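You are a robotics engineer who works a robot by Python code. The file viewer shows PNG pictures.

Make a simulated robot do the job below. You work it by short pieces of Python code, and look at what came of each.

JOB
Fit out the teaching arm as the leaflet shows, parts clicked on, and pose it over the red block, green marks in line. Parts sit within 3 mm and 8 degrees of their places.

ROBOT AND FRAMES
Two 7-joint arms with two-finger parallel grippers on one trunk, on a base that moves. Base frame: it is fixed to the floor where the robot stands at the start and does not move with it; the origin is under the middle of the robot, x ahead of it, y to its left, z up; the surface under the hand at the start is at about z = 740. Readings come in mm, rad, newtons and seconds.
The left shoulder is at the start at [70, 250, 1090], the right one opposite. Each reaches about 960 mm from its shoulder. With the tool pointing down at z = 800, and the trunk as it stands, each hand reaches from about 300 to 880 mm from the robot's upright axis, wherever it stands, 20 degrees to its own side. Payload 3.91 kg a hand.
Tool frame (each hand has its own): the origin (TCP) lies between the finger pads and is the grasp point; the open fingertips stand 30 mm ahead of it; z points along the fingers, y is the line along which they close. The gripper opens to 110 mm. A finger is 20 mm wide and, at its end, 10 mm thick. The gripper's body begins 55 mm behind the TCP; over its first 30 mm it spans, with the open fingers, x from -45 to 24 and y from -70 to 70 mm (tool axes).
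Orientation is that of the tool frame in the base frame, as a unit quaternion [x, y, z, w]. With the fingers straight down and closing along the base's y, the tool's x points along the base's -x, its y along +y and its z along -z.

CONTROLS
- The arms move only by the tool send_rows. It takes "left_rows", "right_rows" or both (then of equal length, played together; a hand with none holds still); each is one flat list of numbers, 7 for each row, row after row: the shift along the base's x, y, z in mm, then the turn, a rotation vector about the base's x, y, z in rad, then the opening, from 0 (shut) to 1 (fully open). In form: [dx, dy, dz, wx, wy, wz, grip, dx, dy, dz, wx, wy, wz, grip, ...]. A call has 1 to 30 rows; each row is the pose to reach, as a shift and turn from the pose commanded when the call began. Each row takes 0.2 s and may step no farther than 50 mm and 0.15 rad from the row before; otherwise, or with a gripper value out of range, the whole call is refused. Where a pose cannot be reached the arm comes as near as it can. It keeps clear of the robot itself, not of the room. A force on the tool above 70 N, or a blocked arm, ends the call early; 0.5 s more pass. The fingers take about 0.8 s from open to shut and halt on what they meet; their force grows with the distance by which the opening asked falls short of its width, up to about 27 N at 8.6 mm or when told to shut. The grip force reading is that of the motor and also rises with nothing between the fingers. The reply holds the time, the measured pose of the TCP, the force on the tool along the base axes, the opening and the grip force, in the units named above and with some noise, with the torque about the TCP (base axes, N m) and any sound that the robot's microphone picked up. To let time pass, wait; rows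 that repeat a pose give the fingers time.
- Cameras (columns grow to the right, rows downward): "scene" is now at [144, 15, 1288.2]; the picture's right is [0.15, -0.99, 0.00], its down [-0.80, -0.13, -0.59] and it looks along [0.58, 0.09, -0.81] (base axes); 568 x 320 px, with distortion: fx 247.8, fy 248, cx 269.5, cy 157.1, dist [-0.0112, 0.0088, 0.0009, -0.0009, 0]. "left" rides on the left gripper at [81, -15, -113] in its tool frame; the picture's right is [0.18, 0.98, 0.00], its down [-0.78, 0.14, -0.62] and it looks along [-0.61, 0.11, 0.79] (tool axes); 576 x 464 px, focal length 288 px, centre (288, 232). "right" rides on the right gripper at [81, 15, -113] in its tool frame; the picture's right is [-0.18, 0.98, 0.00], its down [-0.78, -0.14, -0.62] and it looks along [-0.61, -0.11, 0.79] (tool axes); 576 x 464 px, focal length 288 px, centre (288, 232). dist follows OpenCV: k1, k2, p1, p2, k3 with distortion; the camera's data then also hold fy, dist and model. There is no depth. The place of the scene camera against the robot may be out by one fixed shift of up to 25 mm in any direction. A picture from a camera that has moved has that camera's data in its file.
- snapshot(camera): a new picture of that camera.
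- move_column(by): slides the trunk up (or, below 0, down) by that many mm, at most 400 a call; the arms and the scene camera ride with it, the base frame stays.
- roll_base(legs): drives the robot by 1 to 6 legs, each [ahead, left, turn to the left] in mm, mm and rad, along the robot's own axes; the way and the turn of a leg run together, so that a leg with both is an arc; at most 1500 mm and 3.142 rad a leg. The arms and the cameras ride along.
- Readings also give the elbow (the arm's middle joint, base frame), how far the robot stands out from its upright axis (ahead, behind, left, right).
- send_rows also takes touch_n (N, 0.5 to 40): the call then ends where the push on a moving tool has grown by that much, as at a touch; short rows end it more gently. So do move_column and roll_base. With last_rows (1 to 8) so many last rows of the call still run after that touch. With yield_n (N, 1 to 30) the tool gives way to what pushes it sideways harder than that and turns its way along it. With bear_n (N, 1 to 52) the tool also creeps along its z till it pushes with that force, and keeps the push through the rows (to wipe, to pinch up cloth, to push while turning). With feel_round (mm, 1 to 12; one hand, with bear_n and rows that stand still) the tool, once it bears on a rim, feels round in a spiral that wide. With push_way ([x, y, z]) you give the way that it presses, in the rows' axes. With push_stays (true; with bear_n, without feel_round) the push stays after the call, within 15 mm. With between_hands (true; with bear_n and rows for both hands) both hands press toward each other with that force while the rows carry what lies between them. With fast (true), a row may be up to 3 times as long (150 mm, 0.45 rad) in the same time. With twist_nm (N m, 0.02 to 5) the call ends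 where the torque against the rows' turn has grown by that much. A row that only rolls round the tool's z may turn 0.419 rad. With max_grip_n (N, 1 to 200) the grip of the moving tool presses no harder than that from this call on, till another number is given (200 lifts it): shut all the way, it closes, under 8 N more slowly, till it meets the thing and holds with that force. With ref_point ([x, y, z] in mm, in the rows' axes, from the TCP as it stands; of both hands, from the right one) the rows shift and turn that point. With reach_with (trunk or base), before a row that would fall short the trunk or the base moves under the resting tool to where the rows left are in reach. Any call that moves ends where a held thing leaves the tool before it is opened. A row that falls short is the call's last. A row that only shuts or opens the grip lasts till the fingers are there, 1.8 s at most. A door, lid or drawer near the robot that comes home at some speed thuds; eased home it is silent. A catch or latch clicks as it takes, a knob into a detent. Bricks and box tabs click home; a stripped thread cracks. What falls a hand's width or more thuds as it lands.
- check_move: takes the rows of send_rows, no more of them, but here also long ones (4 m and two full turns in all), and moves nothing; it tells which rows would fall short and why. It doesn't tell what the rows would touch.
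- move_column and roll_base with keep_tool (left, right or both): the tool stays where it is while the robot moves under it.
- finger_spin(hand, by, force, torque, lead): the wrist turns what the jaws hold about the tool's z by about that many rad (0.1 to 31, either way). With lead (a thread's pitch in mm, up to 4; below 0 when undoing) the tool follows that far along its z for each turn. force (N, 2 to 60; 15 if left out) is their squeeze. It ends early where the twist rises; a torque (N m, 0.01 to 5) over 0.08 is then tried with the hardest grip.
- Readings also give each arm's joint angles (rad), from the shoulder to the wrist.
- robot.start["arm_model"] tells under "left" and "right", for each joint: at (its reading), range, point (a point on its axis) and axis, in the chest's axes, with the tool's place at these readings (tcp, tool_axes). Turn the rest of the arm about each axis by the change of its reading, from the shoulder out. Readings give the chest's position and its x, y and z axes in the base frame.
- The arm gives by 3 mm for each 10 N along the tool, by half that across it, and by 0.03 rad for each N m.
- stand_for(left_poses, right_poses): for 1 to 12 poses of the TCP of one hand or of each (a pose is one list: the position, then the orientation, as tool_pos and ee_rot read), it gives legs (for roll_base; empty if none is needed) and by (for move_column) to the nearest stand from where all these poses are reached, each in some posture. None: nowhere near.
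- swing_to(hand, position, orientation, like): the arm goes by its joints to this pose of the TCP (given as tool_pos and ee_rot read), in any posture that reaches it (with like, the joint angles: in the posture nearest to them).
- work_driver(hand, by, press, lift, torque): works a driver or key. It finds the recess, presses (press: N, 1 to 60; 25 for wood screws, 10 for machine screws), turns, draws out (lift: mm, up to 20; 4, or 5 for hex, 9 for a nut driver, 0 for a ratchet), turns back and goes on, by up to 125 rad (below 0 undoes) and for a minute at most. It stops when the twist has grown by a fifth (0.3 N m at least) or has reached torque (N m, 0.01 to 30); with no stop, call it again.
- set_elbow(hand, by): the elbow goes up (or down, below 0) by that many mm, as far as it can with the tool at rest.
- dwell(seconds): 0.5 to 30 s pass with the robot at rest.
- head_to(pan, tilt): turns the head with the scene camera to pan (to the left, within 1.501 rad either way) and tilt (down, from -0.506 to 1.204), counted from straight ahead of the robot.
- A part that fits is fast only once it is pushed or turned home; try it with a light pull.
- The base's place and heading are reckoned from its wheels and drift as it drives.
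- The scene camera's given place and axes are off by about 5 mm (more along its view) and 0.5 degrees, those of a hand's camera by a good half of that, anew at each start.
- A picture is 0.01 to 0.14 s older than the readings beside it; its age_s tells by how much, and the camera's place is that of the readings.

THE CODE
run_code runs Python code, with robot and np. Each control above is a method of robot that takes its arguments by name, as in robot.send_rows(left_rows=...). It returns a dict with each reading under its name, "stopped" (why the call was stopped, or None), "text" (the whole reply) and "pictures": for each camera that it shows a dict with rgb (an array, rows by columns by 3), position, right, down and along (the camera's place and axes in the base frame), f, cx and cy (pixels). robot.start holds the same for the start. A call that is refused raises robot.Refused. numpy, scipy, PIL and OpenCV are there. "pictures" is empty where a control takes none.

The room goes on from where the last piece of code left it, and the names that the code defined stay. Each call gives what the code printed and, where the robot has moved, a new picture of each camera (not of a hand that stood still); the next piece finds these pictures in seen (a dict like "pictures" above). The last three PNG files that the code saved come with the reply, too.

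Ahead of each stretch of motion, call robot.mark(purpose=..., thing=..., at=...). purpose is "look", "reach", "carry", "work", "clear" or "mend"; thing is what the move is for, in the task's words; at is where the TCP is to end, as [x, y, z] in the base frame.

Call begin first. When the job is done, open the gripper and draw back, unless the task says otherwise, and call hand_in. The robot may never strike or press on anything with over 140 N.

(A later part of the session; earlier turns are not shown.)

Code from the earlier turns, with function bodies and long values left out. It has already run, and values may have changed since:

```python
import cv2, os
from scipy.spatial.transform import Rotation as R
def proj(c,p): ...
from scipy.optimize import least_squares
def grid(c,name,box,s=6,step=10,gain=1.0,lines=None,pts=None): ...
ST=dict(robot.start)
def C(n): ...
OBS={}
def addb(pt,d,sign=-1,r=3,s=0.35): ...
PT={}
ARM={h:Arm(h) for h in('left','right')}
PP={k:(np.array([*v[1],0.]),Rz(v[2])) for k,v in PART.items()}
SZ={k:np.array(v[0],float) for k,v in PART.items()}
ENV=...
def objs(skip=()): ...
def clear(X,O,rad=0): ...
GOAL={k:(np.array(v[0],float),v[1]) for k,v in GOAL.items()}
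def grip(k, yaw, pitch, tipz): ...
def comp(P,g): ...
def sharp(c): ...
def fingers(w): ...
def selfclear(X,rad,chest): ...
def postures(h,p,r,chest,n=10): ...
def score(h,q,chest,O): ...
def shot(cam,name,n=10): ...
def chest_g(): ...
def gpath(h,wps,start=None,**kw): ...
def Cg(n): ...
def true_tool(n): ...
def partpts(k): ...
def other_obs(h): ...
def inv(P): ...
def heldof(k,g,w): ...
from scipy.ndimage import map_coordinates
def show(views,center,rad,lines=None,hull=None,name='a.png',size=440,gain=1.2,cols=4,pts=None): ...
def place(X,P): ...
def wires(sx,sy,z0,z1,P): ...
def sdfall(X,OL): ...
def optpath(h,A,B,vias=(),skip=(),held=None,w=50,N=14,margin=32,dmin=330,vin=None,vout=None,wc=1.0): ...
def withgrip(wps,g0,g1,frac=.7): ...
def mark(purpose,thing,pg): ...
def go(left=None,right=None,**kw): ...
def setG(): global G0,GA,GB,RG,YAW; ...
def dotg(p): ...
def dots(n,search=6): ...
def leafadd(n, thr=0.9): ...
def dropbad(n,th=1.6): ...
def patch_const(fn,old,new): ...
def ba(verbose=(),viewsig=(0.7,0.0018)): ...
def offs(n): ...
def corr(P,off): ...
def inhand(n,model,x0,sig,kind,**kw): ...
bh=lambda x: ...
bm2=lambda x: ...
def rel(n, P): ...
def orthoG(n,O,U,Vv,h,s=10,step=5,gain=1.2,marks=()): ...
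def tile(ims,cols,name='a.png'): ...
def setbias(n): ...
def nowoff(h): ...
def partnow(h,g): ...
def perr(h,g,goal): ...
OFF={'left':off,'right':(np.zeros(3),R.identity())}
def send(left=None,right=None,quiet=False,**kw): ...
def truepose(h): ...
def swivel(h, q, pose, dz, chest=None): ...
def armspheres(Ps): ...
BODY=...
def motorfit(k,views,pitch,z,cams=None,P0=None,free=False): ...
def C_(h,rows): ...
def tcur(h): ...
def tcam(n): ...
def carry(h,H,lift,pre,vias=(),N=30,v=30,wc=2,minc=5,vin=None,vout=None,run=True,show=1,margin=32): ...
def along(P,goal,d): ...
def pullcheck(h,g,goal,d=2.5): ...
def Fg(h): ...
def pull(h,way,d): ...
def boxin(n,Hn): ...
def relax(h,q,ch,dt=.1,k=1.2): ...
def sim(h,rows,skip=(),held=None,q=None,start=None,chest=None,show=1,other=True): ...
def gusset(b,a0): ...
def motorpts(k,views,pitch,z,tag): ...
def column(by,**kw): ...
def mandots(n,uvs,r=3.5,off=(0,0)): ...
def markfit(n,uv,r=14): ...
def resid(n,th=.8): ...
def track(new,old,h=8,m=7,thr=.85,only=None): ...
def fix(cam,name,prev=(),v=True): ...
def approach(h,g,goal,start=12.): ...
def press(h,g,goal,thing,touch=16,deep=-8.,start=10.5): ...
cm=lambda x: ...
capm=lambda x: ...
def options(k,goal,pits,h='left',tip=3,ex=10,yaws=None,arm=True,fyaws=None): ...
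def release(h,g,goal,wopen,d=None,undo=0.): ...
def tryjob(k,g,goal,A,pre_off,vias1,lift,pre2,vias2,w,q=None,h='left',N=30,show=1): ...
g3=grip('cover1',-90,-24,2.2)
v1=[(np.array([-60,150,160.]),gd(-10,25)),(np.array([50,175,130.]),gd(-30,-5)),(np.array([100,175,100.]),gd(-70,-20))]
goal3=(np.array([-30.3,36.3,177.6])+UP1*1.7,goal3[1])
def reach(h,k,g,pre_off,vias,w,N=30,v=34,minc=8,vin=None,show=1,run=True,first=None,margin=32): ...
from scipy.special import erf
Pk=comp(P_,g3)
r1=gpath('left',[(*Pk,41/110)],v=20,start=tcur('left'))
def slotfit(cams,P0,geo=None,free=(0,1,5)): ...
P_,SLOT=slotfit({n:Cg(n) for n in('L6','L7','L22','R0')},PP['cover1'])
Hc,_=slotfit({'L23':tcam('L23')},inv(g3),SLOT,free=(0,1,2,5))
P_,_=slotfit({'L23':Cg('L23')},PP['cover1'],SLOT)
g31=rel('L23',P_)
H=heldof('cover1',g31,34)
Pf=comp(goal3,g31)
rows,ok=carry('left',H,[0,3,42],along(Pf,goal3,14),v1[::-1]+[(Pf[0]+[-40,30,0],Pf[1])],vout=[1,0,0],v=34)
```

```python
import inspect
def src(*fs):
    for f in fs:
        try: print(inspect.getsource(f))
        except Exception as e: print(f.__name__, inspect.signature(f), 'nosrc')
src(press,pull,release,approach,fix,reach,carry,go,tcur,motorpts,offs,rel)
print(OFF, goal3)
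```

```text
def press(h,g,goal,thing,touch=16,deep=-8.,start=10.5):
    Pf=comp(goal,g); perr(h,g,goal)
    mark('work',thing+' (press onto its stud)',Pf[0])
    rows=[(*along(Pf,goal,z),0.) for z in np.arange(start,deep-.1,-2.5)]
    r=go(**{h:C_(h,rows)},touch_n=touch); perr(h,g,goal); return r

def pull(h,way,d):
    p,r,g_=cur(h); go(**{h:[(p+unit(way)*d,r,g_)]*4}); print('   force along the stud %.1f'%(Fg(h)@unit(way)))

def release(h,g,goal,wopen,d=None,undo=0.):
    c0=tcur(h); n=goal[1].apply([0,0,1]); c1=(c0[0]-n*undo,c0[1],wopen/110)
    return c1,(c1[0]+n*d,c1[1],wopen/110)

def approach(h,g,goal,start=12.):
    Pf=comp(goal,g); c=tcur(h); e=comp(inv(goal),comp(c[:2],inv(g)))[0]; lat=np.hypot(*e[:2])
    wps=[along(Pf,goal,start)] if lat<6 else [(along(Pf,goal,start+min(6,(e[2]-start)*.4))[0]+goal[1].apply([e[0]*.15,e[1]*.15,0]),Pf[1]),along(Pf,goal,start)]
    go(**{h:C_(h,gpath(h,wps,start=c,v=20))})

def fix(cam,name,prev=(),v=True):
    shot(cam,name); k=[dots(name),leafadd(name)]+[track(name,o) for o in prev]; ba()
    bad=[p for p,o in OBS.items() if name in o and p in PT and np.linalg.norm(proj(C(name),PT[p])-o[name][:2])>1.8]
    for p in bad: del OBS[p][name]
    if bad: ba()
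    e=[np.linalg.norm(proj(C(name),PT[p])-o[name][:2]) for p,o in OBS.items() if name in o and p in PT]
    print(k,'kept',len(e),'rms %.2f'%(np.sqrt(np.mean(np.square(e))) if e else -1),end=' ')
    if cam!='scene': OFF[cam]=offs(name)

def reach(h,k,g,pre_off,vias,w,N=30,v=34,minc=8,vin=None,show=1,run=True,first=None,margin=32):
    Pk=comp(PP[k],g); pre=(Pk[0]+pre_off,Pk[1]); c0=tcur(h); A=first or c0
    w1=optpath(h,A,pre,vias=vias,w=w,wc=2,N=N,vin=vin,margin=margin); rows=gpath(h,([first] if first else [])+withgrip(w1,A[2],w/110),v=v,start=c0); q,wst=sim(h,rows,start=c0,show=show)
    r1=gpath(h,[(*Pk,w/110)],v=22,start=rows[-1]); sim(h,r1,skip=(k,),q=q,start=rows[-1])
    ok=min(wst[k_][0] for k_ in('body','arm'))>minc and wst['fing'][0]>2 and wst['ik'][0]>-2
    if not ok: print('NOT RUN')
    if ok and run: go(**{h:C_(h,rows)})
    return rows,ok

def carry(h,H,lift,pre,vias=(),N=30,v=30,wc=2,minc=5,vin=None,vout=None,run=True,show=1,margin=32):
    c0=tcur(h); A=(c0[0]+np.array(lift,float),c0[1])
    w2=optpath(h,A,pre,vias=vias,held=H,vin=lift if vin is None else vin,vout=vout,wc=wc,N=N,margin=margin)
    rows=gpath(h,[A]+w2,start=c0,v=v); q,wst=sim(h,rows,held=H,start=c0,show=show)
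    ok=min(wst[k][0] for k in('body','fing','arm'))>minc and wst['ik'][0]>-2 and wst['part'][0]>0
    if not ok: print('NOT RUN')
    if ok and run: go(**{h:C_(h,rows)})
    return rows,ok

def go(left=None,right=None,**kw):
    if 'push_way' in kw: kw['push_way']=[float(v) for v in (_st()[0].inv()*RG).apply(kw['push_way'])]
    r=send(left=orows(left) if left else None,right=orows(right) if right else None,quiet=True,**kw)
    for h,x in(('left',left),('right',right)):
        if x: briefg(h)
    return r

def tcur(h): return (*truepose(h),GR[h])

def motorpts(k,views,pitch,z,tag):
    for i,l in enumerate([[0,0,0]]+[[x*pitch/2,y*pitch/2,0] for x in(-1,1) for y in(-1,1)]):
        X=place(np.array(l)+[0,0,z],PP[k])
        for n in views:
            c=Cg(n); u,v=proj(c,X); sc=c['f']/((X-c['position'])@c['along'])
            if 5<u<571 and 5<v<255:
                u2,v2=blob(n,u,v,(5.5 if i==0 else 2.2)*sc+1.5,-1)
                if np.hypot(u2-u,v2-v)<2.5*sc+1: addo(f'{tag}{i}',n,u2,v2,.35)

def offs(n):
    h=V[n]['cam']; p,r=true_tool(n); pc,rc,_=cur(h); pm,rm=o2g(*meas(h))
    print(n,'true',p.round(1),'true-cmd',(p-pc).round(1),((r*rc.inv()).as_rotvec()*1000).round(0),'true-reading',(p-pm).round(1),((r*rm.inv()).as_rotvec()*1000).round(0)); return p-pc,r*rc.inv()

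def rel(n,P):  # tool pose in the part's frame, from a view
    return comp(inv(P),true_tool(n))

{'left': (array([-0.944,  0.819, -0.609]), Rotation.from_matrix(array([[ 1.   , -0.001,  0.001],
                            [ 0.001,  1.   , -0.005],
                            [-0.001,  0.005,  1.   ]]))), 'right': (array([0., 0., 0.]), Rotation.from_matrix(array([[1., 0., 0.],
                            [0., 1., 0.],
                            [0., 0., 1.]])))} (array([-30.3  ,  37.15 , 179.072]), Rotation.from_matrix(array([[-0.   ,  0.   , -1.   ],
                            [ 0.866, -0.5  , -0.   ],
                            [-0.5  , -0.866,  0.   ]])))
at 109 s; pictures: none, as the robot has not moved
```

```python
motorpts('motorA',['L24'],32,40,'mAf'); ba(('L24',)); OFF['left']=offs('L24')
print(comp(inv(goal3),comp(true_tool('L24'),inv(g31)))[0].round(1))
print([ (p,list(o)) for p,o in OBS.items() if 'L24' in o])
print(ENV.keys() if hasattr(ENV,'keys') else len(ENV))
for k,v in GOAL.items(): print(k,v[0].round(1),v[1].apply([0,0,1]).round(2),v[1].apply([1,0,0]).round(2))
print(g31[0],g31[1].as_matrix().round(2))
grid(sharp(Cg('L24')),'a.png',(0,0,576,464),2,50)
```

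```text
L24 14 rms 0.41 [-0.1 -0.4 -0. ] [ 0.4 -0.1  0.5] sd [0.4 0.6 0.5]
L24 true [-79.5  39.5 188.5] true-cmd [-0.8  1.  -0.7] [5. 1. 1.] true-reading [-1.1  0.2 -1. ] [-3.  1. -0.]
[-1.8  1.7 14.8]
[('mS1', ['S0', 'S1', 'S2', 'R0', 'R2', 'LE', 'L2', 'S3', 'R3', 'L3', 'L6', 'L7', 'L8', 'L18', 'L22', 'L23', 'L24']), ('lf_S0_36', ['S0', 'S1', 'S2', 'R0', 'R2', 'LC', 'L3', 'S3', 'L24']), ('lf_R2_33', ['R2', 'S0', 'S1', 'S2', 'R0', 'L3', 'S3', 'L24']), ('lf_R2_44', ['R2', 'S0', 'S1', 'S2', 'R0', 'LC', 'L3', 'L24']), ('lf_R2_46', ['R2', 'S0', 'S1', 'S2', 'R0', 'L0', 'LC', 'LD', 'L3', 'L24']), ('lf_L0_48', ['L0', 'S0', 'S1', 'S2', 'R0', 'R2', 'LC', 'LD', 'L3', 'L24']), ('lf_LD_42', ['LD', 'S0', 'S1', 'S2', 'R0', 'R2', 'L0', 'LC', 'L3', 'L24']), ('d_-1_2', ['L3', 'L10', 'L11', 'L14', 'L15', 'L18', 'L19', 'L20', 'L21', 'L24']), ('mBf0', ['L12', 'L18', 'L19', 'L20', 'L21', 'L24']), ('mAf0', ['L21', 'L24']), ('mAf1', ['L21', 'L24']), ('mAf2', ['L21', 'L24']), ('mAf3', ['L21', 'L24']), ('mAf4', ['L21', 'L24'])]
dict_keys(['table', 'table2', 'wall', 'leaflet', 'plate', 'blocks', 'base', 'upper', 'fore', 'wrist'])
box [-110.    81.3    7.3] [0. 0. 1.] [-1.  0.  0.]
beacon [105.   91.4   7.3] [0. 0. 1.] [ 0.99 -0.14  0.  ]
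motorB [ 0.1 91.  41.5] [0. 0. 1.] [1. 0. 0.]
motorA [-30.3   1.3 117. ] [-1.  0.  0.] [ 0.    0.87 -0.5 ]
cover1 [-30.3  37.2 179.1] [-1. -0.  0.] [-0.    0.87 -0.5 ]
cover2 [  0.  13. 272.] [-1.  0.  0.] [0.   0.5  0.87]
small1 [-29.  70. 240.] [-1.  0.  0.] [0.   0.5  0.87]
small2 [-41. -42. 305.] [-1.  0.  0.] [0. 0. 1.]
cap2 [ 30.   0. 116.] [1. 0. 0.] [ 0.  0. -1.]
cap1 [ 28.  70. 240.] [1. 0. 0.] [ 0.  0. -1.]
cap3 [ 28. -42. 305.] [1. 0. 0.] [ 0.  0. -1.]
purple [ 14.  16. 299.] [0.   0.5  0.87] [1. 0. 0.]
adapter [-20. -42. 356.] [0. 0. 1.] [ 0.42 -0.91  0.  ]
white [-20. -42. 370.] [0. 0. 1.] [ 0.42 -0.91  0.  ]
[ -0.712 -11.111  34.407] [[ 0.01  1.    0.  ]
 [ 0.91 -0.01  0.41]
 [ 0.41 -0.   -0.91]]
at 109 s; pictures: a.png
```

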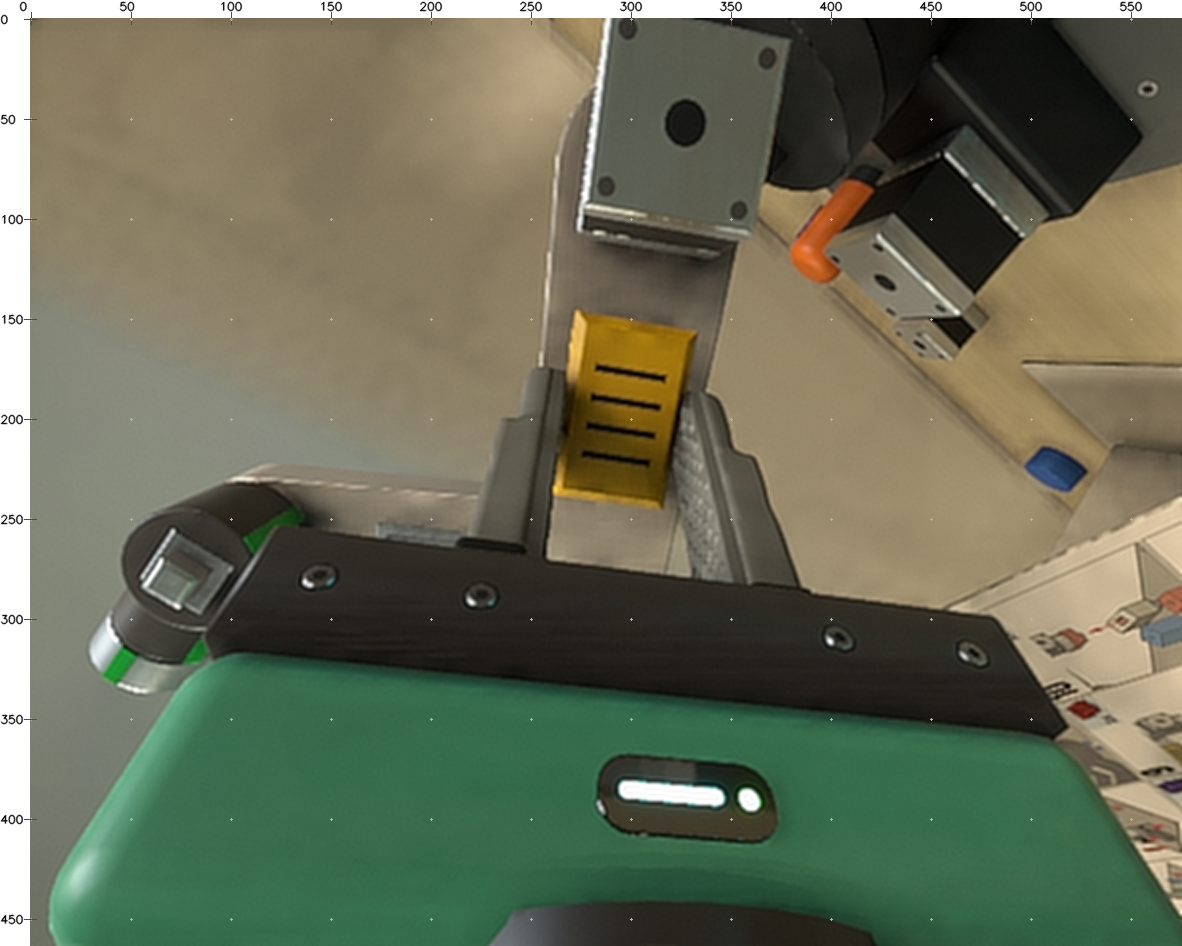

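```python
r=press('left',g31,goal3,'first yellow cover',touch=13,deep=-6)
print(r['text'][-600:])
```

```text
part vs seat (seat axes): [-1.8  1.7 14.8] rot [-0.2 -0.2 -0.3]
  >> heard: snap
left G [-65.9  42.2 190.5] -cmd [-6.6  1.1  0.8] drot [ 6.  2. -1.] F [-9.3 -0.8 -5.2] T [-0.05  0.08  0.22] grip 33.3 27.0 t 110.2 
   q [ 0.26  0.31 -1.32  1.66 -0.83 -1.77  2.35] elb [-76. 411. 328.] chest [-451.9  277.5  698.9]
   part vs seat (seat axes): [-0.   0.  -4.5] rot [ 0.  0. -0.]
.001]
right_wrist_force: [-0.7, -0.9, -0.1]
right_torque: [-0.02, -0.01, -0.03]
right_grip_width: 109.8
right_grip_force: 0.0
right_joint angles: [1.581, 0.545, -1.213, 1.957, -1.419, 1.901, -1.703]
right_elbow: [-164.1, -363.3, 1449.2]
left joints allow a turn about the tool's z of: [5.76, -0.873]
trunk travel left (down, up): [-874.0, 66.0]
robot x, y, heading: [60.2, 203.7, -1.131]
stands out: [536.0, 290.0, 425.0, 521.0]
chest position: [56.7, 201.8, 1439.0]
chest axes: [[0.4255, -0.9049, -0.0025], [0.9049, 0.4255, 0.0014], [-0.0002, -0.0029, 1.0]]
head pan, tilt: [0.36, 1.019]
heard: snap
at 110 s; pictures: scene, left
```

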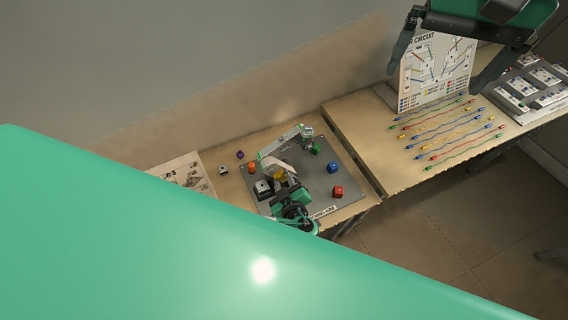

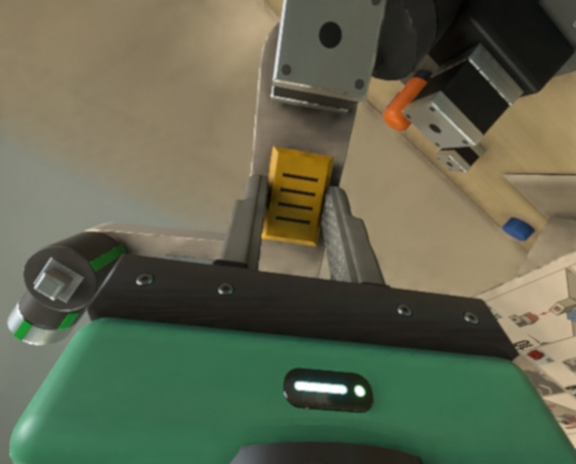

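```python
off0=OFF['left']
shot('left','L25'); print(dots('L25'),leafadd('L25'),track('L25','L24')); motorpts('motorA',['L25'],32,40,'mAf'); ba(('L25',)); offs('L25')
print(comp(inv(goal3),comp(true_tool('L25'),inv(g31)))[0].round(1)); print(Fg('left'))
print([(p,(proj(C('L25'),PT[p])-o['L25'][:2]).round(1)) for p,o in OBS.items() if 'L25' in o and p in PT])
OFF['left']=off0
```

```text
0 6 3
L25 10 rms 0.19 [ 0.4 -0.9 -0.9] [0.1 0.6 0. ] sd [0.4 0.5 0.6]
L25 true [-66.4  42.8 189.3] true-cmd [-7.   1.8 -0.4] [ 2.  4. -1.] true-reading [-0.4  0.6 -1.1] [-3.  2. -0.]
[ 0.5 -0.5  1.7]
[-9.278 -0.822 -5.2  ]
[('lf_S0_36', array([0.1, 0.1])), ('lf_S0_48', array([-0.1,  0. ])), ('lf_S0_54', array([0.1, 0.1])), ('lf_R2_24', array([-0.1,  0.1])), ('lf_R2_33', array([ 0.5, -0. ])), ('lf_LD_14', array([-0.1,  0.1])), ('mBf0', array([-0.6, -0.2])), ('mAf0', array([0., 0.])), ('mAf1', array([-0., -0.])), ('mAf3', array([ 0., -0.]))]
at 110 s; pictures: none, as the robot has not moved
```

```python
mark('work','first yellow cover (light pull to check it)',tcur('left')[0]+np.array([-8,0,0]))
pull('left',np.array([-1.,0,0]),8.0)
shot('left','L26'); print(dots('L26'),leafadd('L26'),track('L26','L25')); motorpts('motorA',['L26'],32,40,'mAf'); ba(('L26',)); o=offs('L26')
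print(comp(inv(goal3),comp(true_tool('L26'),inv(g31)))[0].round(1))
```

```text
left G [-65.9  42.2 190.4] -cmd [1.4 1.1 0.8] drot [5. 3. 0.] F [ 3.8  0.7 -3.4] T [-0.03  0.11  0.12] grip 33.3 26.5 t 111.1 
   q [ 0.26  0.31 -1.32  1.66 -0.84 -1.77  2.35] elb [-79. 407. 329.] chest [-447.7  277.5  699.9]
   force along the stud -3.8
0 6 3
L26 10 rms 0.13 [ 0.3 -0.8 -0.8] [ 0.2  0.6 -0.1] sd [0.4 0.5 0.5]
L26 true [-66.3  42.8 189.3] true-cmd [ 1.1  1.8 -0.3] [ 2.  3. -1.] true-reading [-0.4  0.7 -1. ] [-3.  0. -1.]
[ 0.4 -0.6  1.6]
at 111 s; pictures: scene
```

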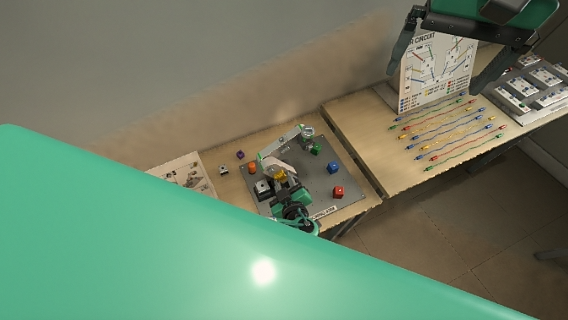

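```python
PP['cover1']=goal3
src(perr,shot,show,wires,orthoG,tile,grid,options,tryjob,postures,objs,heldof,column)
print(ENV)
```

```text
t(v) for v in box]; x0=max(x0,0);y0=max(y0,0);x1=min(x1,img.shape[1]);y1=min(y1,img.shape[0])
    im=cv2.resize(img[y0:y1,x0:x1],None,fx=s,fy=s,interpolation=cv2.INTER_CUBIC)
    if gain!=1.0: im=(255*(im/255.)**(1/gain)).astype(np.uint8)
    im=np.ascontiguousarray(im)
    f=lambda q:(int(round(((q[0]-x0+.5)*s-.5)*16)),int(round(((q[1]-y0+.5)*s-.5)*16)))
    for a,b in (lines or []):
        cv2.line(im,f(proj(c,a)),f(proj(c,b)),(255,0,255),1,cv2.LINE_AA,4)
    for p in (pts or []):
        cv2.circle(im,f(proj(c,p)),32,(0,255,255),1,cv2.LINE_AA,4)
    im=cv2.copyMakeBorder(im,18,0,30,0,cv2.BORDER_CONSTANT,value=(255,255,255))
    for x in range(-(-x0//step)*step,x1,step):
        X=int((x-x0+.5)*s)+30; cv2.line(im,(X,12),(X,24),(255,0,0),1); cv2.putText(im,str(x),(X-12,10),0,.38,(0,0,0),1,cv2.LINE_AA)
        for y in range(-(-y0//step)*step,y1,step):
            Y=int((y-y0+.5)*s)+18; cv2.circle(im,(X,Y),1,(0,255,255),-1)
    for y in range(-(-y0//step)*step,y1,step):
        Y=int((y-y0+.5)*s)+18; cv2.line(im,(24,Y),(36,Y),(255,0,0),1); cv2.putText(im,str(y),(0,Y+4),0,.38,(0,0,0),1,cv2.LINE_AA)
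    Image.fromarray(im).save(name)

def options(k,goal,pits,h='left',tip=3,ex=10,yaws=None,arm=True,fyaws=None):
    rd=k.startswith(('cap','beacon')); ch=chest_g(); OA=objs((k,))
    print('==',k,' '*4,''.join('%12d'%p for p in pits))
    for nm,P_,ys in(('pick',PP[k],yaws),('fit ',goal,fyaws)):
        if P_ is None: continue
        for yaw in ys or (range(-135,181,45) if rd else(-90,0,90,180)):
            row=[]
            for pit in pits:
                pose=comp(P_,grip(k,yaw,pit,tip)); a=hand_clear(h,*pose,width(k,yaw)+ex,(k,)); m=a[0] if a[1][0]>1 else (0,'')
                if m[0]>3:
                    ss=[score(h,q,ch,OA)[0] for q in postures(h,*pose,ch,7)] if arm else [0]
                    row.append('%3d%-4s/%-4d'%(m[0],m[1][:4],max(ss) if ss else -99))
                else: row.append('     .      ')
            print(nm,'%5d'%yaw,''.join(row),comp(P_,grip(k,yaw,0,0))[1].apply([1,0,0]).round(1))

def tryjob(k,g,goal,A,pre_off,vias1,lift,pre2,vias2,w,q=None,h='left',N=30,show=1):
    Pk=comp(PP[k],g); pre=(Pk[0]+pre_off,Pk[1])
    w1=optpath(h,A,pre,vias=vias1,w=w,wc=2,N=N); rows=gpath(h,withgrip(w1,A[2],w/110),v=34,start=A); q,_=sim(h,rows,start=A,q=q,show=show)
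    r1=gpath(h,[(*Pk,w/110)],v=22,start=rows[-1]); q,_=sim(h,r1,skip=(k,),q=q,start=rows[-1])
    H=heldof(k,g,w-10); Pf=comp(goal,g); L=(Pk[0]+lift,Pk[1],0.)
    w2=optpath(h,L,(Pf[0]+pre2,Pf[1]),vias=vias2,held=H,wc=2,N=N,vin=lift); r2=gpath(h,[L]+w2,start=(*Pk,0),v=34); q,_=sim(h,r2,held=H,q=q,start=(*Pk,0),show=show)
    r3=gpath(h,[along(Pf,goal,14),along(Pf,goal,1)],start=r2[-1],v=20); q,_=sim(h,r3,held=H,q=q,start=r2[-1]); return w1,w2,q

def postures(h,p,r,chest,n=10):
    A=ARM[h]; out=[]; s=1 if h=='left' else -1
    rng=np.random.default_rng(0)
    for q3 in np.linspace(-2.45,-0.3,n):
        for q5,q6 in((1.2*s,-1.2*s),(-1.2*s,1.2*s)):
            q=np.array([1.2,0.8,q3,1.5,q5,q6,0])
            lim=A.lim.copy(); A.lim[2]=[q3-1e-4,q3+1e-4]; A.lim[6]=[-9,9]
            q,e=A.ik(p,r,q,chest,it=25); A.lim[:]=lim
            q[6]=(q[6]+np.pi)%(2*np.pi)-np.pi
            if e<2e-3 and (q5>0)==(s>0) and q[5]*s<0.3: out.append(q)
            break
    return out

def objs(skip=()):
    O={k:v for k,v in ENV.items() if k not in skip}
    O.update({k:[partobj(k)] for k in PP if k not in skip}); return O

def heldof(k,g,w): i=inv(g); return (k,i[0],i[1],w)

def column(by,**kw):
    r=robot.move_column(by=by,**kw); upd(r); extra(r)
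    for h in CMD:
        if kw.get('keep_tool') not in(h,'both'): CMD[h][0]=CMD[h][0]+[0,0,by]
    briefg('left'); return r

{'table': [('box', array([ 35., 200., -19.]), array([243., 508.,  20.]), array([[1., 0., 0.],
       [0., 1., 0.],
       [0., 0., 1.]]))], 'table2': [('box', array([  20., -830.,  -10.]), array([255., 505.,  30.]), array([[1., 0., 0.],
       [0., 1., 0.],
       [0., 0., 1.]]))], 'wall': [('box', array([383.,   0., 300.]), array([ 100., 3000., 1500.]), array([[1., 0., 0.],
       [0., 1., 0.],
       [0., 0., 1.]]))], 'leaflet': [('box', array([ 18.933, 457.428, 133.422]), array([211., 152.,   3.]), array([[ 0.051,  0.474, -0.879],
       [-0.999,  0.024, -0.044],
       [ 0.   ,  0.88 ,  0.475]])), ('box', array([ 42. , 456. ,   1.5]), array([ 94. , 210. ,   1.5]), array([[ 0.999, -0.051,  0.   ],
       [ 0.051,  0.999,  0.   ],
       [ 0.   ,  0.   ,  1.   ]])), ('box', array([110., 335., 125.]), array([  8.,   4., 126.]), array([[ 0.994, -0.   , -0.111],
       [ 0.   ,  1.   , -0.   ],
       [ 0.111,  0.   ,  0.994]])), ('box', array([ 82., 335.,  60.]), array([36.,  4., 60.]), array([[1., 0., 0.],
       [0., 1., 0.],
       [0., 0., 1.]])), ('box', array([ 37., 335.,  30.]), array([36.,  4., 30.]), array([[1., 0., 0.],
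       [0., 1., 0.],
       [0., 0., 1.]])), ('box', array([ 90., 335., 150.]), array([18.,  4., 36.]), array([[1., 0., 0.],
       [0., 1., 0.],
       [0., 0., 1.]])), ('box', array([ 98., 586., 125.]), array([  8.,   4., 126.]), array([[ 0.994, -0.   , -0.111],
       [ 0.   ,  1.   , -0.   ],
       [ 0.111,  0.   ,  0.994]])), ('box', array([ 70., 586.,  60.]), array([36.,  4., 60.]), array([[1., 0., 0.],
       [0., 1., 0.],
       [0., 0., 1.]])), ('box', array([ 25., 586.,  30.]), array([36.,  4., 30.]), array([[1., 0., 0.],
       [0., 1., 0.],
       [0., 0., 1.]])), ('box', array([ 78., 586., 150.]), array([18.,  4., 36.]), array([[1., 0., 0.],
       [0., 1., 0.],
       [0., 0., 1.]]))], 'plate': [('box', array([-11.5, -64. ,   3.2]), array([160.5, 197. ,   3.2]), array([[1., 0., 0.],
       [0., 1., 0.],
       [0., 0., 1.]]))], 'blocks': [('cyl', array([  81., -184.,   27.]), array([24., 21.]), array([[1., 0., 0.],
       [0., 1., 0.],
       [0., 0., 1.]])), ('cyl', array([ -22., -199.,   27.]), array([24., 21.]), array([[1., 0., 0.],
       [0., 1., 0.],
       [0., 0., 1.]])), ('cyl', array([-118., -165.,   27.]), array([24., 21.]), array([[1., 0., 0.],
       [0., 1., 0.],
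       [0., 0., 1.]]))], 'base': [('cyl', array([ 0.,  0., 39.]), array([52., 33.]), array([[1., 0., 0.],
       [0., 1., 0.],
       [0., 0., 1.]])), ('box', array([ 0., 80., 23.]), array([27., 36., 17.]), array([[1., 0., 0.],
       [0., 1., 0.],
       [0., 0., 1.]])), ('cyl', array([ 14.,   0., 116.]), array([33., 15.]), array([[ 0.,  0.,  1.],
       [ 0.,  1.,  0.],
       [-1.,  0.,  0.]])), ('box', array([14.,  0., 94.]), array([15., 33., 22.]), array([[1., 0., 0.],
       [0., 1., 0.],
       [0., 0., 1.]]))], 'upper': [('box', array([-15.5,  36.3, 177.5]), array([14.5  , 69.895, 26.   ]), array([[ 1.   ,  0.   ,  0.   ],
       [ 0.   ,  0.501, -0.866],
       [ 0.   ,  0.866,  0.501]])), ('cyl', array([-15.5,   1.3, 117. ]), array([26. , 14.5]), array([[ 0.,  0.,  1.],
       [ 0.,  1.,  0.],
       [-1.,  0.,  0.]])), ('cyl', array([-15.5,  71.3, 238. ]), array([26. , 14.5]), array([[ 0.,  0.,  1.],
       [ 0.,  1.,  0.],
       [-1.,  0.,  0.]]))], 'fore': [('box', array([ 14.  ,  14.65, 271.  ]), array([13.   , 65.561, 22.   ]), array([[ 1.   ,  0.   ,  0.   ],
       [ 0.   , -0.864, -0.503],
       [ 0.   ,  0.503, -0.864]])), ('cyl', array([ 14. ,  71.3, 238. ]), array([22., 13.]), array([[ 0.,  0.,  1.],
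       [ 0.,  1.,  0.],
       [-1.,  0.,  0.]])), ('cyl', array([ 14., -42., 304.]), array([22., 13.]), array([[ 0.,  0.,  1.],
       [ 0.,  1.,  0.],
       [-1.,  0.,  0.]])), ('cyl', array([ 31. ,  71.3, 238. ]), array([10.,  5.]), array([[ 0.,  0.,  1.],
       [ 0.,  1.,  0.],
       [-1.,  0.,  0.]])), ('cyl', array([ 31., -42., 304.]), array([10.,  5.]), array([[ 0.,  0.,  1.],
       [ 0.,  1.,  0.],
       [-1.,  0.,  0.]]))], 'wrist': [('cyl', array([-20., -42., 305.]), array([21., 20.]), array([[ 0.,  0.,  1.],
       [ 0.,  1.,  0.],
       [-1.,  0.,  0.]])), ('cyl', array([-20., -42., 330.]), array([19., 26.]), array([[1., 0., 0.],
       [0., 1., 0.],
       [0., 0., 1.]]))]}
at 111 s; pictures: none, as the robot has not moved
```

```python
options('cover2',GOAL['cover2'],[-25,-18,-12,-6,0,6,12,18,25],yaws=[-90,90],fyaws=[-90,90])
print(PP['cover2'][0],PP['cover2'][1].as_euler('xyz',degrees=True),SZ['cover2'])
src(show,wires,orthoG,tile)
```

```text
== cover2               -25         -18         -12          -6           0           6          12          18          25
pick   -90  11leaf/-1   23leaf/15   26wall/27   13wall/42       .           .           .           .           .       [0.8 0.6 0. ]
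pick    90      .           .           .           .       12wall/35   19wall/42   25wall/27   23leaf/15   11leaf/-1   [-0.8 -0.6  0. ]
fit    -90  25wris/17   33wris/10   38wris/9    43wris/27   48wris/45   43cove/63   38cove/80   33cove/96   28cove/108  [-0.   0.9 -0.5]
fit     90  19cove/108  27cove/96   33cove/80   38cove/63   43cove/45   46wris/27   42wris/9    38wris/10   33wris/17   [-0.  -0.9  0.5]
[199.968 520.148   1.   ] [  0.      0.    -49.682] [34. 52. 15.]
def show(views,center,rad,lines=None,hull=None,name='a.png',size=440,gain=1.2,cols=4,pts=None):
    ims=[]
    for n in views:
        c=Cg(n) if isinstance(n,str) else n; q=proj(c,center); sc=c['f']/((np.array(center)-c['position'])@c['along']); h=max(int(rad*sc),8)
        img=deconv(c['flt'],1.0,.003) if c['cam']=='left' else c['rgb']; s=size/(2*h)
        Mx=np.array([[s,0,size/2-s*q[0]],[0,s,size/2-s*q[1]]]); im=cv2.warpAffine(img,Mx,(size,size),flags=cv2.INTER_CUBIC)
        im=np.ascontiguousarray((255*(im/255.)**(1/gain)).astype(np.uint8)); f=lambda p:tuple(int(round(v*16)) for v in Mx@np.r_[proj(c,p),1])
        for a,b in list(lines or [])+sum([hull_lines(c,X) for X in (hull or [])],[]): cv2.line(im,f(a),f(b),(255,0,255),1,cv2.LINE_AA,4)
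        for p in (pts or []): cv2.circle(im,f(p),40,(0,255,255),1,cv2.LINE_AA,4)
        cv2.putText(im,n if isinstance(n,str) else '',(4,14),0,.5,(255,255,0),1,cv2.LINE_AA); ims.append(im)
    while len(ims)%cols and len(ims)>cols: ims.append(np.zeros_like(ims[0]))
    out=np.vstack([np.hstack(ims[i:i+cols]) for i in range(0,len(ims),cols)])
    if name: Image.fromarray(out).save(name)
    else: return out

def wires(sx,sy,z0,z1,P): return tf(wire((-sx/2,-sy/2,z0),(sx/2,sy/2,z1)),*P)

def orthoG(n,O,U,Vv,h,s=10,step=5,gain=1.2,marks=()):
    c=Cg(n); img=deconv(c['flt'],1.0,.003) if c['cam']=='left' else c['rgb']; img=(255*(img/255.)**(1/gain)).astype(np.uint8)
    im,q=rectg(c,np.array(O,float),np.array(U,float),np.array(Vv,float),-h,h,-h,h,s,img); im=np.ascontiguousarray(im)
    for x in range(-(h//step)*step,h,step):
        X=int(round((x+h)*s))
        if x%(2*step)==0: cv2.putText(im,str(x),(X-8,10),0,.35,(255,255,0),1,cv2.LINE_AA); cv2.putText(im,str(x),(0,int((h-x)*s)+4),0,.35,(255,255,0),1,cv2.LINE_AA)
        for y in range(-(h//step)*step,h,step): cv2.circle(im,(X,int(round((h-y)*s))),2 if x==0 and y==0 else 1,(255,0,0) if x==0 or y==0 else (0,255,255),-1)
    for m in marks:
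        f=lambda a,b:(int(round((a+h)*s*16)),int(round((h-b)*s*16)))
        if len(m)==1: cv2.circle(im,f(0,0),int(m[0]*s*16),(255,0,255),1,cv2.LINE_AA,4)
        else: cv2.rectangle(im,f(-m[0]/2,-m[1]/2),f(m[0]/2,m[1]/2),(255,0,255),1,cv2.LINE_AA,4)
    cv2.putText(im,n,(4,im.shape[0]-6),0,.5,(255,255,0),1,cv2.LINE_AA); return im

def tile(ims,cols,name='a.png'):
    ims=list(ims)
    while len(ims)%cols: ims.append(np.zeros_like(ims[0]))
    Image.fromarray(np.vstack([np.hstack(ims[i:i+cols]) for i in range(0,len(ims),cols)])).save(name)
at 111 s; pictures: none, as the robot has not moved
```

```python
c1,A=release('left',g31,goal3,46,d=40,undo=-1.0)
q0,_=sim('left',[c1,A],skip=('cover1',),start=tcur('left'))
for yaw,pit in((-90,-12),(90,10)):
    g=grip('cover2',yaw,pit,3); Pk=comp(PP['cover2'],g); Pf=comp(GOAL['cover2'],g)
    print('=====',yaw,pit,Pk[0].round(0),Pk[1].as_matrix().round(2).T.tolist())
    rm=R.from_rotvec((Pk[1]*A[1].inv()).as_rotvec()*.5)*A[1]; print('turn',(Pk[1]*A[1].inv()).magnitude(),(Pk[1]*Pf[1].inv()).magnitude())
    v1=[((-80,200,300),R.from_rotvec((Pk[1]*A[1].inv()).as_rotvec()*.3)*A[1]),((80,400,340),R.from_rotvec((Pk[1]*A[1].inv()).as_rotvec()*.8)*A[1]),((190,510,260),Pk[1])]
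    v1=[(np.array(p,float),r) for p,r in v1]
    v2=[((190,510,260),Pk[1]),((80,400,350),R.from_rotvec((Pk[1]*Pf[1].inv()).as_rotvec()*.8)*Pf[1]),((-80,150,330),R.from_rotvec((Pk[1]*Pf[1].inv()).as_rotvec()*.3)*Pf[1])]
    v2=[(np.array(p,float),r) for p,r in v2]
    tryjob('cover2',g,GOAL['cover2'],A,np.array([0,0,75.]),v1,np.array([0,0,50.]),np.array([-70,0,0.]),v2,50,q=q0,N=36)
```

```text
2 rows body 70.6 upper @0 | fing 7.2 upper @0 | arm 118.7 leaflet @0 | own 77  @1 | joint 0.2 6 @1 | ik -0.0  @0 
   q [ 0.22  0.24 -1.34  1.64 -0.89 -1.81  2.34] elbow [-106.  400.  318.]
===== -90 -12 [196. 517.  35.] [[0.75, 0.63, 0.21], [0.65, -0.76, -0.0], [0.16, 0.13, -0.98]]
turn 2.922058942233524 1.993740281003016
29 rows body 26.7 wall @28 | fing 18.0 leaflet @19 | arm 31.8 leaflet @28 | own 59  @2 | joint 0.15 4 @13 | ik -0.0  @0 
   q [-0.12  1.33 -0.82  1.59  0.86 -0.74 -1.11] elbow [ 46. 681. 591.]
5 rows body 26.6 leaflet @2 | fing 3.0 table @4 | arm 10.8 leaflet @4 | own 248  @4 | joint 0.94 4 @0 | ik -0.1  @0 
   q [-0.07  1.14 -0.85  1.36  0.81 -0.7  -1.21] elbow [ 28. 661. 520.]
27 rows body 25.4 leaflet @4 | fing 11.5 table @0 | arm 14.9 leaflet @0 | own 95  @21 | joint 0.0 6 @15 | ik -36.8  @25 | part 8.5 table @0 
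   q [ 1.41 -0.4  -2.57  1.52  1.31 -2.01  2.03] elbow [-90.  39. 624.]
5 rows body 39.9 wrist @4 | fing 5.0 fore @4 | arm 61.0 other @0 | own 110  @0 | joint 0.0 2 @0 | ik -39.3  @0 | part 2.0 fore @4 
   q [ 1.38 -0.23 -2.57  1.51  1.1  -2.01  1.94] elbow [-28.  71. 611.]
===== 90 10 [197. 517.  35.] [[-0.75, -0.64, -0.17], [-0.65, 0.76, 0.0], [0.13, 0.11, -0.98]]
turn 1.1368475804376976 1.9937402810030158
25 rows body 23.6 wall @24 | fing 17.5 leaflet @15 | arm 17.5 leaflet @24 | own 67  @2 | joint 0.0 6 @7 | ik -0.1  @0 
   q [-0.45  0.65  0.29  1.57  0.56 -1.25  1.3 ] elbow [-137.  668.  409.]
5 rows body 23.6 wall @0 | fing 3.0 table @4 | arm -37.3 leaflet @4 | own 178  @4 | joint 0.71 1 @0 | ik -0.0  @0 
   q [-0.35  0.59  0.2   1.35  0.51 -1.1   1.25] elbow [-131.  635.  384.]
28 rows body 23.6 wall @0 | fing 12.9 table @0 | arm -32.0 leaflet @0 | own -75  @22 | joint 0.0 7 @22 | ik -415.6  @27 | part 9.9 table @0 
   q [-0.47  0.27 -0.6   1.76 -1.73 -1.75  3.  ] elbow [-274.  591.  347.]
5 rows body 45.1 wrist @4 | fing 5.0 fore @4 | arm 107.0 upper @4 | own 52  @0 | joint 0.0 7 @0 | ik -419.6  @1 | part 2.0 fore @4 
   q [-0.28  0.26 -0.56  1.74 -1.58 -1.74  3.  ] elbow [-224.  540.  322.]
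at 111 s; pictures: none, as the robot has not moved
```

```python
np.set_printoptions(suppress=True,linewidth=200)
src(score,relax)
print(ARM['left'].lim.round(2).T)
ch=chest_g()
def plist(k,g,P,n=10,chest=None,h='left'):
    ch=chest or chest_g(); pose=comp(P,g); OA=objs((k,))
    for q in postures(h,*pose,ch,n):
        s=score(h,q,ch,OA); print('  ',q.round(2),ARM[h].fk(q,ch)[2][3].round(0),s)
for pit in(-12,0):
    g=grip('cover2',-90,pit,3); print('pit',pit,'pick'); plist('cover2',g,PP['cover2']); print(' fit'); plist('cover2',g,GOAL['cover2'])
print(ARM['left'].fk(ST['left_joint angles'],ch)[2][1])
```

```text
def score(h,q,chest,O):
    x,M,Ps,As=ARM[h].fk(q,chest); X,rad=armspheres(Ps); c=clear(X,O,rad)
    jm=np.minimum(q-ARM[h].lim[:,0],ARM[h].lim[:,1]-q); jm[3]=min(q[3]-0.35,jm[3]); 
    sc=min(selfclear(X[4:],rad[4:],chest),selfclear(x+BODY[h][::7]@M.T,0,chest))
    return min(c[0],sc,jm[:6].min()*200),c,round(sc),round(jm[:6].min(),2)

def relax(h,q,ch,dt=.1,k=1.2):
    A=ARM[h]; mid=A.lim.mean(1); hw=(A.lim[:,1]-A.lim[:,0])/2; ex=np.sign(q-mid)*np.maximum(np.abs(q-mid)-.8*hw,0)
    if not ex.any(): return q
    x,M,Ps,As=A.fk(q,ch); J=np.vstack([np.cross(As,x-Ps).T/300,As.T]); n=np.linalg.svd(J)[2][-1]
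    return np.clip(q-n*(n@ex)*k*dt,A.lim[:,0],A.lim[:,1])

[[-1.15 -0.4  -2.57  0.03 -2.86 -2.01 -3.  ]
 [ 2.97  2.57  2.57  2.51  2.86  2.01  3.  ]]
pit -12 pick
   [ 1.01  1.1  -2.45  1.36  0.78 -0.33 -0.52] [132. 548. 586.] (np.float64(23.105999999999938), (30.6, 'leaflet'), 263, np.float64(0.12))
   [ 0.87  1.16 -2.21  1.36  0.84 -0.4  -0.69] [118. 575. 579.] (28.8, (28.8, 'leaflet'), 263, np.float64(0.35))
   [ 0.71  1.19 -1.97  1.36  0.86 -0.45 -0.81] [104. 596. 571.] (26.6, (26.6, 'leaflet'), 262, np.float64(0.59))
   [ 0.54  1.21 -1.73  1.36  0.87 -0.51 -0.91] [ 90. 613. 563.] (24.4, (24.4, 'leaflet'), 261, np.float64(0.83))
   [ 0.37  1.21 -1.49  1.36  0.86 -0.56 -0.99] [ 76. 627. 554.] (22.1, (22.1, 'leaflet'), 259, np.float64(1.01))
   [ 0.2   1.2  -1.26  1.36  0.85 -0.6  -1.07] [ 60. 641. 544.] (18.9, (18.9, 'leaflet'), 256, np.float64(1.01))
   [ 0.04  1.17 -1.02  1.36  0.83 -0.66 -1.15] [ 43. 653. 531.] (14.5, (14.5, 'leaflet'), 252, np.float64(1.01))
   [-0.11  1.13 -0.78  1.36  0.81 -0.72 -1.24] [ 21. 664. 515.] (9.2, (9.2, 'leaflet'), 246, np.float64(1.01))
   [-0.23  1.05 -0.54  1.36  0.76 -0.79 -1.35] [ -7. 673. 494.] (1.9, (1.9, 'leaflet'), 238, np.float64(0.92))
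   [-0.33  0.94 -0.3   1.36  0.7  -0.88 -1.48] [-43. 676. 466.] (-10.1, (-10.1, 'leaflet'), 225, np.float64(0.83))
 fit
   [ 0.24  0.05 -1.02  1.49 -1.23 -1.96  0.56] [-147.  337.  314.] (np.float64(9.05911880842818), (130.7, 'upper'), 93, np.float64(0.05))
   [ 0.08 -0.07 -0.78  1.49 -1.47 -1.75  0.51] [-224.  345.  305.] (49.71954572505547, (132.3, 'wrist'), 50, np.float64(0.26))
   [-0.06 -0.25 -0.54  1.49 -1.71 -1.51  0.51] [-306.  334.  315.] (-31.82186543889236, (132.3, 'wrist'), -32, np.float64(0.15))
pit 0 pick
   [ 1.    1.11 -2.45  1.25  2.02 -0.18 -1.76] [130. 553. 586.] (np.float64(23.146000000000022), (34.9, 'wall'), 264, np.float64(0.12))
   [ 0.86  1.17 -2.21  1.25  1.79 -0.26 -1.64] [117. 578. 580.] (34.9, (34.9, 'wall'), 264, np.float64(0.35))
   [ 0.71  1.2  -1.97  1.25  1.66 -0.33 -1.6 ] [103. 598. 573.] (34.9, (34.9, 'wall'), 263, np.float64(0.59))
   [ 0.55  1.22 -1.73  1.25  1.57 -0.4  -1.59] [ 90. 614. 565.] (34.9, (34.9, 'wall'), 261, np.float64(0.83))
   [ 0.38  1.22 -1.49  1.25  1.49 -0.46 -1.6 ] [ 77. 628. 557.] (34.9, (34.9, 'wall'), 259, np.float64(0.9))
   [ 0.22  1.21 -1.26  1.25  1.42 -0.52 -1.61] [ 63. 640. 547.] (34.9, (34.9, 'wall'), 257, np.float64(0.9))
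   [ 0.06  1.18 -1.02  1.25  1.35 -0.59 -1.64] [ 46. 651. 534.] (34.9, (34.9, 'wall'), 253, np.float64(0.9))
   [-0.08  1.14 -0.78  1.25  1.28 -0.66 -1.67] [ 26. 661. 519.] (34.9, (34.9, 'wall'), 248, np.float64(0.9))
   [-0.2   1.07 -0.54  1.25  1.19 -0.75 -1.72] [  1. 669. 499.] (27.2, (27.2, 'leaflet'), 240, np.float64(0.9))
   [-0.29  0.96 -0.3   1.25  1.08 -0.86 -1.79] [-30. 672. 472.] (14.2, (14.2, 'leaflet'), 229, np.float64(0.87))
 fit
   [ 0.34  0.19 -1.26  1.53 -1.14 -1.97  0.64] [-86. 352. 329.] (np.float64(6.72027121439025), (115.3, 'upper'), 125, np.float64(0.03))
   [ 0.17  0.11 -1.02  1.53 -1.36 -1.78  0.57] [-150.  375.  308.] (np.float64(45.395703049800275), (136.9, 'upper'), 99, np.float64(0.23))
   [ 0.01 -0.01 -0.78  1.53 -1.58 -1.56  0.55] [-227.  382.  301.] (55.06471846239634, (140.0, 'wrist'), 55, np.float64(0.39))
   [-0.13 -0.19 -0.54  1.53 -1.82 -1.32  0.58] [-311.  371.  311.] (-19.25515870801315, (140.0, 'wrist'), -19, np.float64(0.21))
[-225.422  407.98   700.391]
at 111 s; pictures: none, as the robot has not moved
```

```python
def flip(P,a=180): return (P[0],P[1]*R.from_euler('z',a,degrees=True))
def qtrace(h,rows,q=None,start=None,chest=None,ev=3,held=None,skip=()):
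    st=start or tcur(h)
    for i in range(0,len(rows),ev):
        q,w=sim(h,rows[i:i+ev],q=q,start=st,show=0,chest=chest,held=held,skip=skip); st=rows[min(i+ev,len(rows))-1]
        print(i,st[0].round(0),st[1].apply([0,0,1]).round(1),q.round(2),ARM[h].fk(q,chest or chest_g())[2][3].round(0),w['arm'][:2],w['body'][:2])
    return q
g=grip('cover2',90,10,3); G2=flip(GOAL['cover2']); Pk=comp(PP['cover2'],g); Pf=comp(G2,g)
print('pick'); plist('cover2',g,PP['cover2'],7); print(' fit'); plist('cover2',g,G2)
def sl(r0,r1,t): return R.from_rotvec((r1*r0.inv()).as_rotvec()*t)*r0
def VV(*v): return [(np.array(p,float),r) for p,r in v]
v1=VV(((-80,200,300),sl(A[1],Pk[1],.3)),((80,400,340),sl(A[1],Pk[1],.8)),((190,510,260),Pk[1]))
w1=optpath('left',A,(Pk[0]+[0,0,75],Pk[1]),vias=v1,w=50,wc=2,N=36); rows=gpath('left',withgrip(w1,A[2],50/110),v=34,start=A)
q=qtrace('left',rows,q=q0,start=A,ev=2)
```

```text
pick
   [ 1.01  1.11 -2.45  1.35  0.88 -0.29  2.52] [132. 550. 587.] (np.float64(23.105999999999938), (35.6, 'leaflet'), 264, np.float64(0.12))
   [ 0.79  1.18 -2.09  1.35  0.95 -0.39  2.29] [111. 587. 576.] (32.7, (32.7, 'leaflet'), 263, np.float64(0.47))
   [ 0.55  1.22 -1.73  1.35  0.95 -0.48  2.15] [ 90. 613. 564.] (29.4, (29.4, 'leaflet'), 261, np.float64(0.83))
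   [ 0.29  1.21 -1.38  1.35  0.94 -0.55  2.03] [ 69. 635. 550.] (25.5, (25.5, 'leaflet'), 258, np.float64(1.0))
   [ 0.05  1.18 -1.02  1.35  0.91 -0.64  1.92] [ 43. 653. 533.] (19.3, (19.3, 'leaflet'), 252, np.float64(1.0))
   [-0.17  1.1  -0.66  1.35  0.86 -0.74  1.79] [  9. 669. 507.] (10.9, (10.9, 'leaflet'), 243, np.float64(0.98))
   [-0.32  0.94 -0.3   1.35  0.76 -0.87  1.61] [-40. 676. 467.] (-5.5, (-5.5, 'leaflet'), 226, np.float64(0.83))
 fit
   [ 0.47  0.28 -1.49  1.56 -1.06 -2.01  0.73] [-35. 349. 353.] (np.float64(0.4233740754630233), (93.9, 'leaflet'), 149, np.float64(0.0))
   [ 0.29  0.25 -1.26  1.56 -1.27 -1.83  0.65] [-86. 382. 326.] (np.float64(35.23818276410822), (122.0, 'upper'), 130, np.float64(0.18))
   [ 0.12  0.17 -1.02  1.56 -1.46 -1.63  0.6 ] [-149.  405.  307.] (np.float64(74.45205448280987), (133.6, 'cover1'), 104, np.float64(0.37))
   [-0.04  0.04 -0.78  1.56 -1.67 -1.42  0.6 ] [-225.  413.  300.] (60.05302537161913, (133.6, 'cover1'), 60, np.float64(0.44))
   [-0.18 -0.13 -0.54  1.56 -1.91 -1.18  0.66] [-309.  401.  309.] (-3.654305524044723, (133.6, 'cover1'), -4, np.float64(0.27))
   [-0.28 -0.35 -0.3   1.56 -2.23 -0.95  0.8 ] [-387.  366.  337.] (-80.324477380764, (133.6, 'cover1'), -80, np.float64(0.05))
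0 [-97.  84. 210.] [ 0.9 -0.2 -0.4] [ 0.16  0.34 -1.29  1.81 -0.87 -1.84  2.29] [-97. 441. 323.] (129.1, 'leaflet') (96.7, 'upper')
2 [-81. 139. 241.] [ 0.8 -0.1 -0.5] [ 0.08  0.44 -1.18  2.03 -0.77 -1.9   2.22] [-89. 492. 333.] (125.4, 'leaflet') (92.7, 'upper')
4 [-45. 188. 265.] [ 0.8  0.  -0.7] [ 0.01  0.54 -1.    2.2  -0.56 -1.94  2.14] [-78. 534. 350.] (121.9, 'leaflet') (78.4, 'upper')
6 [ -9. 237. 287.] [ 0.6  0.1 -0.8] [-0.05  0.63 -0.76  2.31 -0.31 -2.    2.08] [-70. 569. 368.] (121.3, 'leaflet') (80.1, 'upper')
8 [ 30. 285. 305.] [ 0.5  0.2 -0.8] [-0.22  0.56 -0.36  2.36 -0.19 -2.01  1.84] [-119.  594.  362.] (129.5, 'leaflet') (112.7, 'leaflet')
10 [ 71. 334. 319.] [ 0.4  0.3 -0.9] [-0.29  0.63 -0.1   2.37  0.05 -1.98  1.76] [-112.  627.  385.] (160.7, 'leaflet') (95.6, 'leaflet')
12 [110. 385. 322.] [ 0.3  0.2 -0.9] [-0.39  0.68  0.18  2.31  0.31 -1.9   1.68] [-117.  659.  408.] (168.5, 'leaflet') (94.4, 'leaflet')
14 [143. 433. 295.] [ 0.2  0.2 -1. ] [-0.44  0.68  0.36  2.14  0.51 -1.84  1.62] [-125.  670.  415.] (121.2, 'wall') (74.0, 'leaflet')
16 [166. 473. 249.] [ 0.   0.2 -1. ] [-0.44  0.67  0.41  1.94  0.6  -1.77  1.6 ] [-128.  669.  412.] (73.5, 'wall') (39.4, 'leaflet')
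18 [181. 502. 194.] [-0.   0.2 -1. ] [-0.42  0.64  0.39  1.76  0.58 -1.66  1.61] [-131.  661.  405.] (51.2, 'wall') (26.2, 'leaflet')
20 [186. 515. 134.] [ 0.1  0.2 -1. ] [-0.43  0.62  0.32  1.64  0.5  -1.44  1.52] [-140.  660.  401.] (33.0, 'leaflet') (27.6, 'leaflet')
22 [195. 517. 113.] [ 0.1  0.1 -1. ] [-0.45  0.64  0.29  1.58  0.55 -1.28  1.34] [-138.  667.  407.] (18.6, 'leaflet') (24.7, 'wall')
24 [197. 517. 110.] [ 0.1  0.1 -1. ] [-0.45  0.65  0.29  1.57  0.56 -1.25  1.3 ] [-137.  668.  409.] (17.5, 'leaflet') (23.6, 'wall')
at 111 s; pictures: none, as the robot has not moved
```

```python
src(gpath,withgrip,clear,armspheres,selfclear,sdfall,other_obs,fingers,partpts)
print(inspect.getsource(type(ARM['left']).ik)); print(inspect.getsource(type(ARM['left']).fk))
import time; t=time.time(); q,_=sim('left',rows,q=q0,start=A,show=0); print(time.time()-t,len(BODY['left']))
import os; print(os.cpu_count())
```

```text
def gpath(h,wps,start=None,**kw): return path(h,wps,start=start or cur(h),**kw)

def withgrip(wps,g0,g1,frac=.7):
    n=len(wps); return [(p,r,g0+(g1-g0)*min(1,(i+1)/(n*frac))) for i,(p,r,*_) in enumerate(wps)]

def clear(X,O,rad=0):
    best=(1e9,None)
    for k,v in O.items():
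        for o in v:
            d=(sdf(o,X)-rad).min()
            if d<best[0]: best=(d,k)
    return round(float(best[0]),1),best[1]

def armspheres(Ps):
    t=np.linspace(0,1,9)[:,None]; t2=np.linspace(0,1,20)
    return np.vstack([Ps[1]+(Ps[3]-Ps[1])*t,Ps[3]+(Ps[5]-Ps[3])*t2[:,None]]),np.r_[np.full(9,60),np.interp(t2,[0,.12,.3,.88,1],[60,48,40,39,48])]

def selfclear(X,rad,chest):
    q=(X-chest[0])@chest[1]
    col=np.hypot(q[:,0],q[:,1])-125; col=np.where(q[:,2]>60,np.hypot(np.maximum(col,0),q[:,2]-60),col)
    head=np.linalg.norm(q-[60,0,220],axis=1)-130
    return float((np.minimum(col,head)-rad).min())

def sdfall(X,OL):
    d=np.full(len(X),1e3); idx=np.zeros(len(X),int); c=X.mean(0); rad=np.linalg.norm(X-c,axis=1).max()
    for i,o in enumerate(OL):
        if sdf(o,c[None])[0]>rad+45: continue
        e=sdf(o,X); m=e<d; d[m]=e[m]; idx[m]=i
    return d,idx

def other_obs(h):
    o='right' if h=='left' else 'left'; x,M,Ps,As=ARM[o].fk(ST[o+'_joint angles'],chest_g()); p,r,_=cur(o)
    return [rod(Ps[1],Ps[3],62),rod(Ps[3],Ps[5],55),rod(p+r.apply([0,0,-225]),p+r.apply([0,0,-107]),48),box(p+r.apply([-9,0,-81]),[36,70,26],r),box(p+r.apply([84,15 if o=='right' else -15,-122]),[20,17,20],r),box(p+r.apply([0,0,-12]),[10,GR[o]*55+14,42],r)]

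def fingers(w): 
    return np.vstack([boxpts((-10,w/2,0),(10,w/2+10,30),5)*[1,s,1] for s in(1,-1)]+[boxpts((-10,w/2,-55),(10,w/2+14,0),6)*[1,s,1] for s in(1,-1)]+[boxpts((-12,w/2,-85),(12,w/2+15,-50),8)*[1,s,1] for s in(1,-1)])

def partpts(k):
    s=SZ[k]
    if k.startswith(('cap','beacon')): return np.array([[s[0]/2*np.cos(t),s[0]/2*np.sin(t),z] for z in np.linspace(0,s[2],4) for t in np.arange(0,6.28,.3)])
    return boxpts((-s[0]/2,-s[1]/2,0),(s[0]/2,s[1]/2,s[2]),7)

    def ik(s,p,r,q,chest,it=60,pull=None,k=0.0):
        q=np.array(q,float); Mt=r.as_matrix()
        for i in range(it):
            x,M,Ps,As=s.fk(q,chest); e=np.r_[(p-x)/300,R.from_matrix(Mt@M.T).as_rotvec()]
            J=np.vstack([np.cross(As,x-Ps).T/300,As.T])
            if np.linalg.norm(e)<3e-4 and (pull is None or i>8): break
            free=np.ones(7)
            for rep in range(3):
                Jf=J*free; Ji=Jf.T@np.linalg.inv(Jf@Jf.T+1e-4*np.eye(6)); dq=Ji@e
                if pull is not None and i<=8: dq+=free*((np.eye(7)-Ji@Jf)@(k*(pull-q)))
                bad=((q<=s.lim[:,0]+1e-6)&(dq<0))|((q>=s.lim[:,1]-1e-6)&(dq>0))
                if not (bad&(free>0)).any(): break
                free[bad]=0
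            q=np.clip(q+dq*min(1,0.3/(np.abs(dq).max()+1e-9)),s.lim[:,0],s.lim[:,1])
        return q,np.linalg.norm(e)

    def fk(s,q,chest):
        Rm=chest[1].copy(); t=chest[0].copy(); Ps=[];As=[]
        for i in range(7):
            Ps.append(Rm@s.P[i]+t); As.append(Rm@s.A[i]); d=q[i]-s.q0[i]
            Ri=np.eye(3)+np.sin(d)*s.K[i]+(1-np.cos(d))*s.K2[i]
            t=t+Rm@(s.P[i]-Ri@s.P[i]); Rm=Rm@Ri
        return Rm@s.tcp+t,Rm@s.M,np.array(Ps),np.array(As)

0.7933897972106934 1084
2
at 111 s; pictures: none, as the robot has not moved
```

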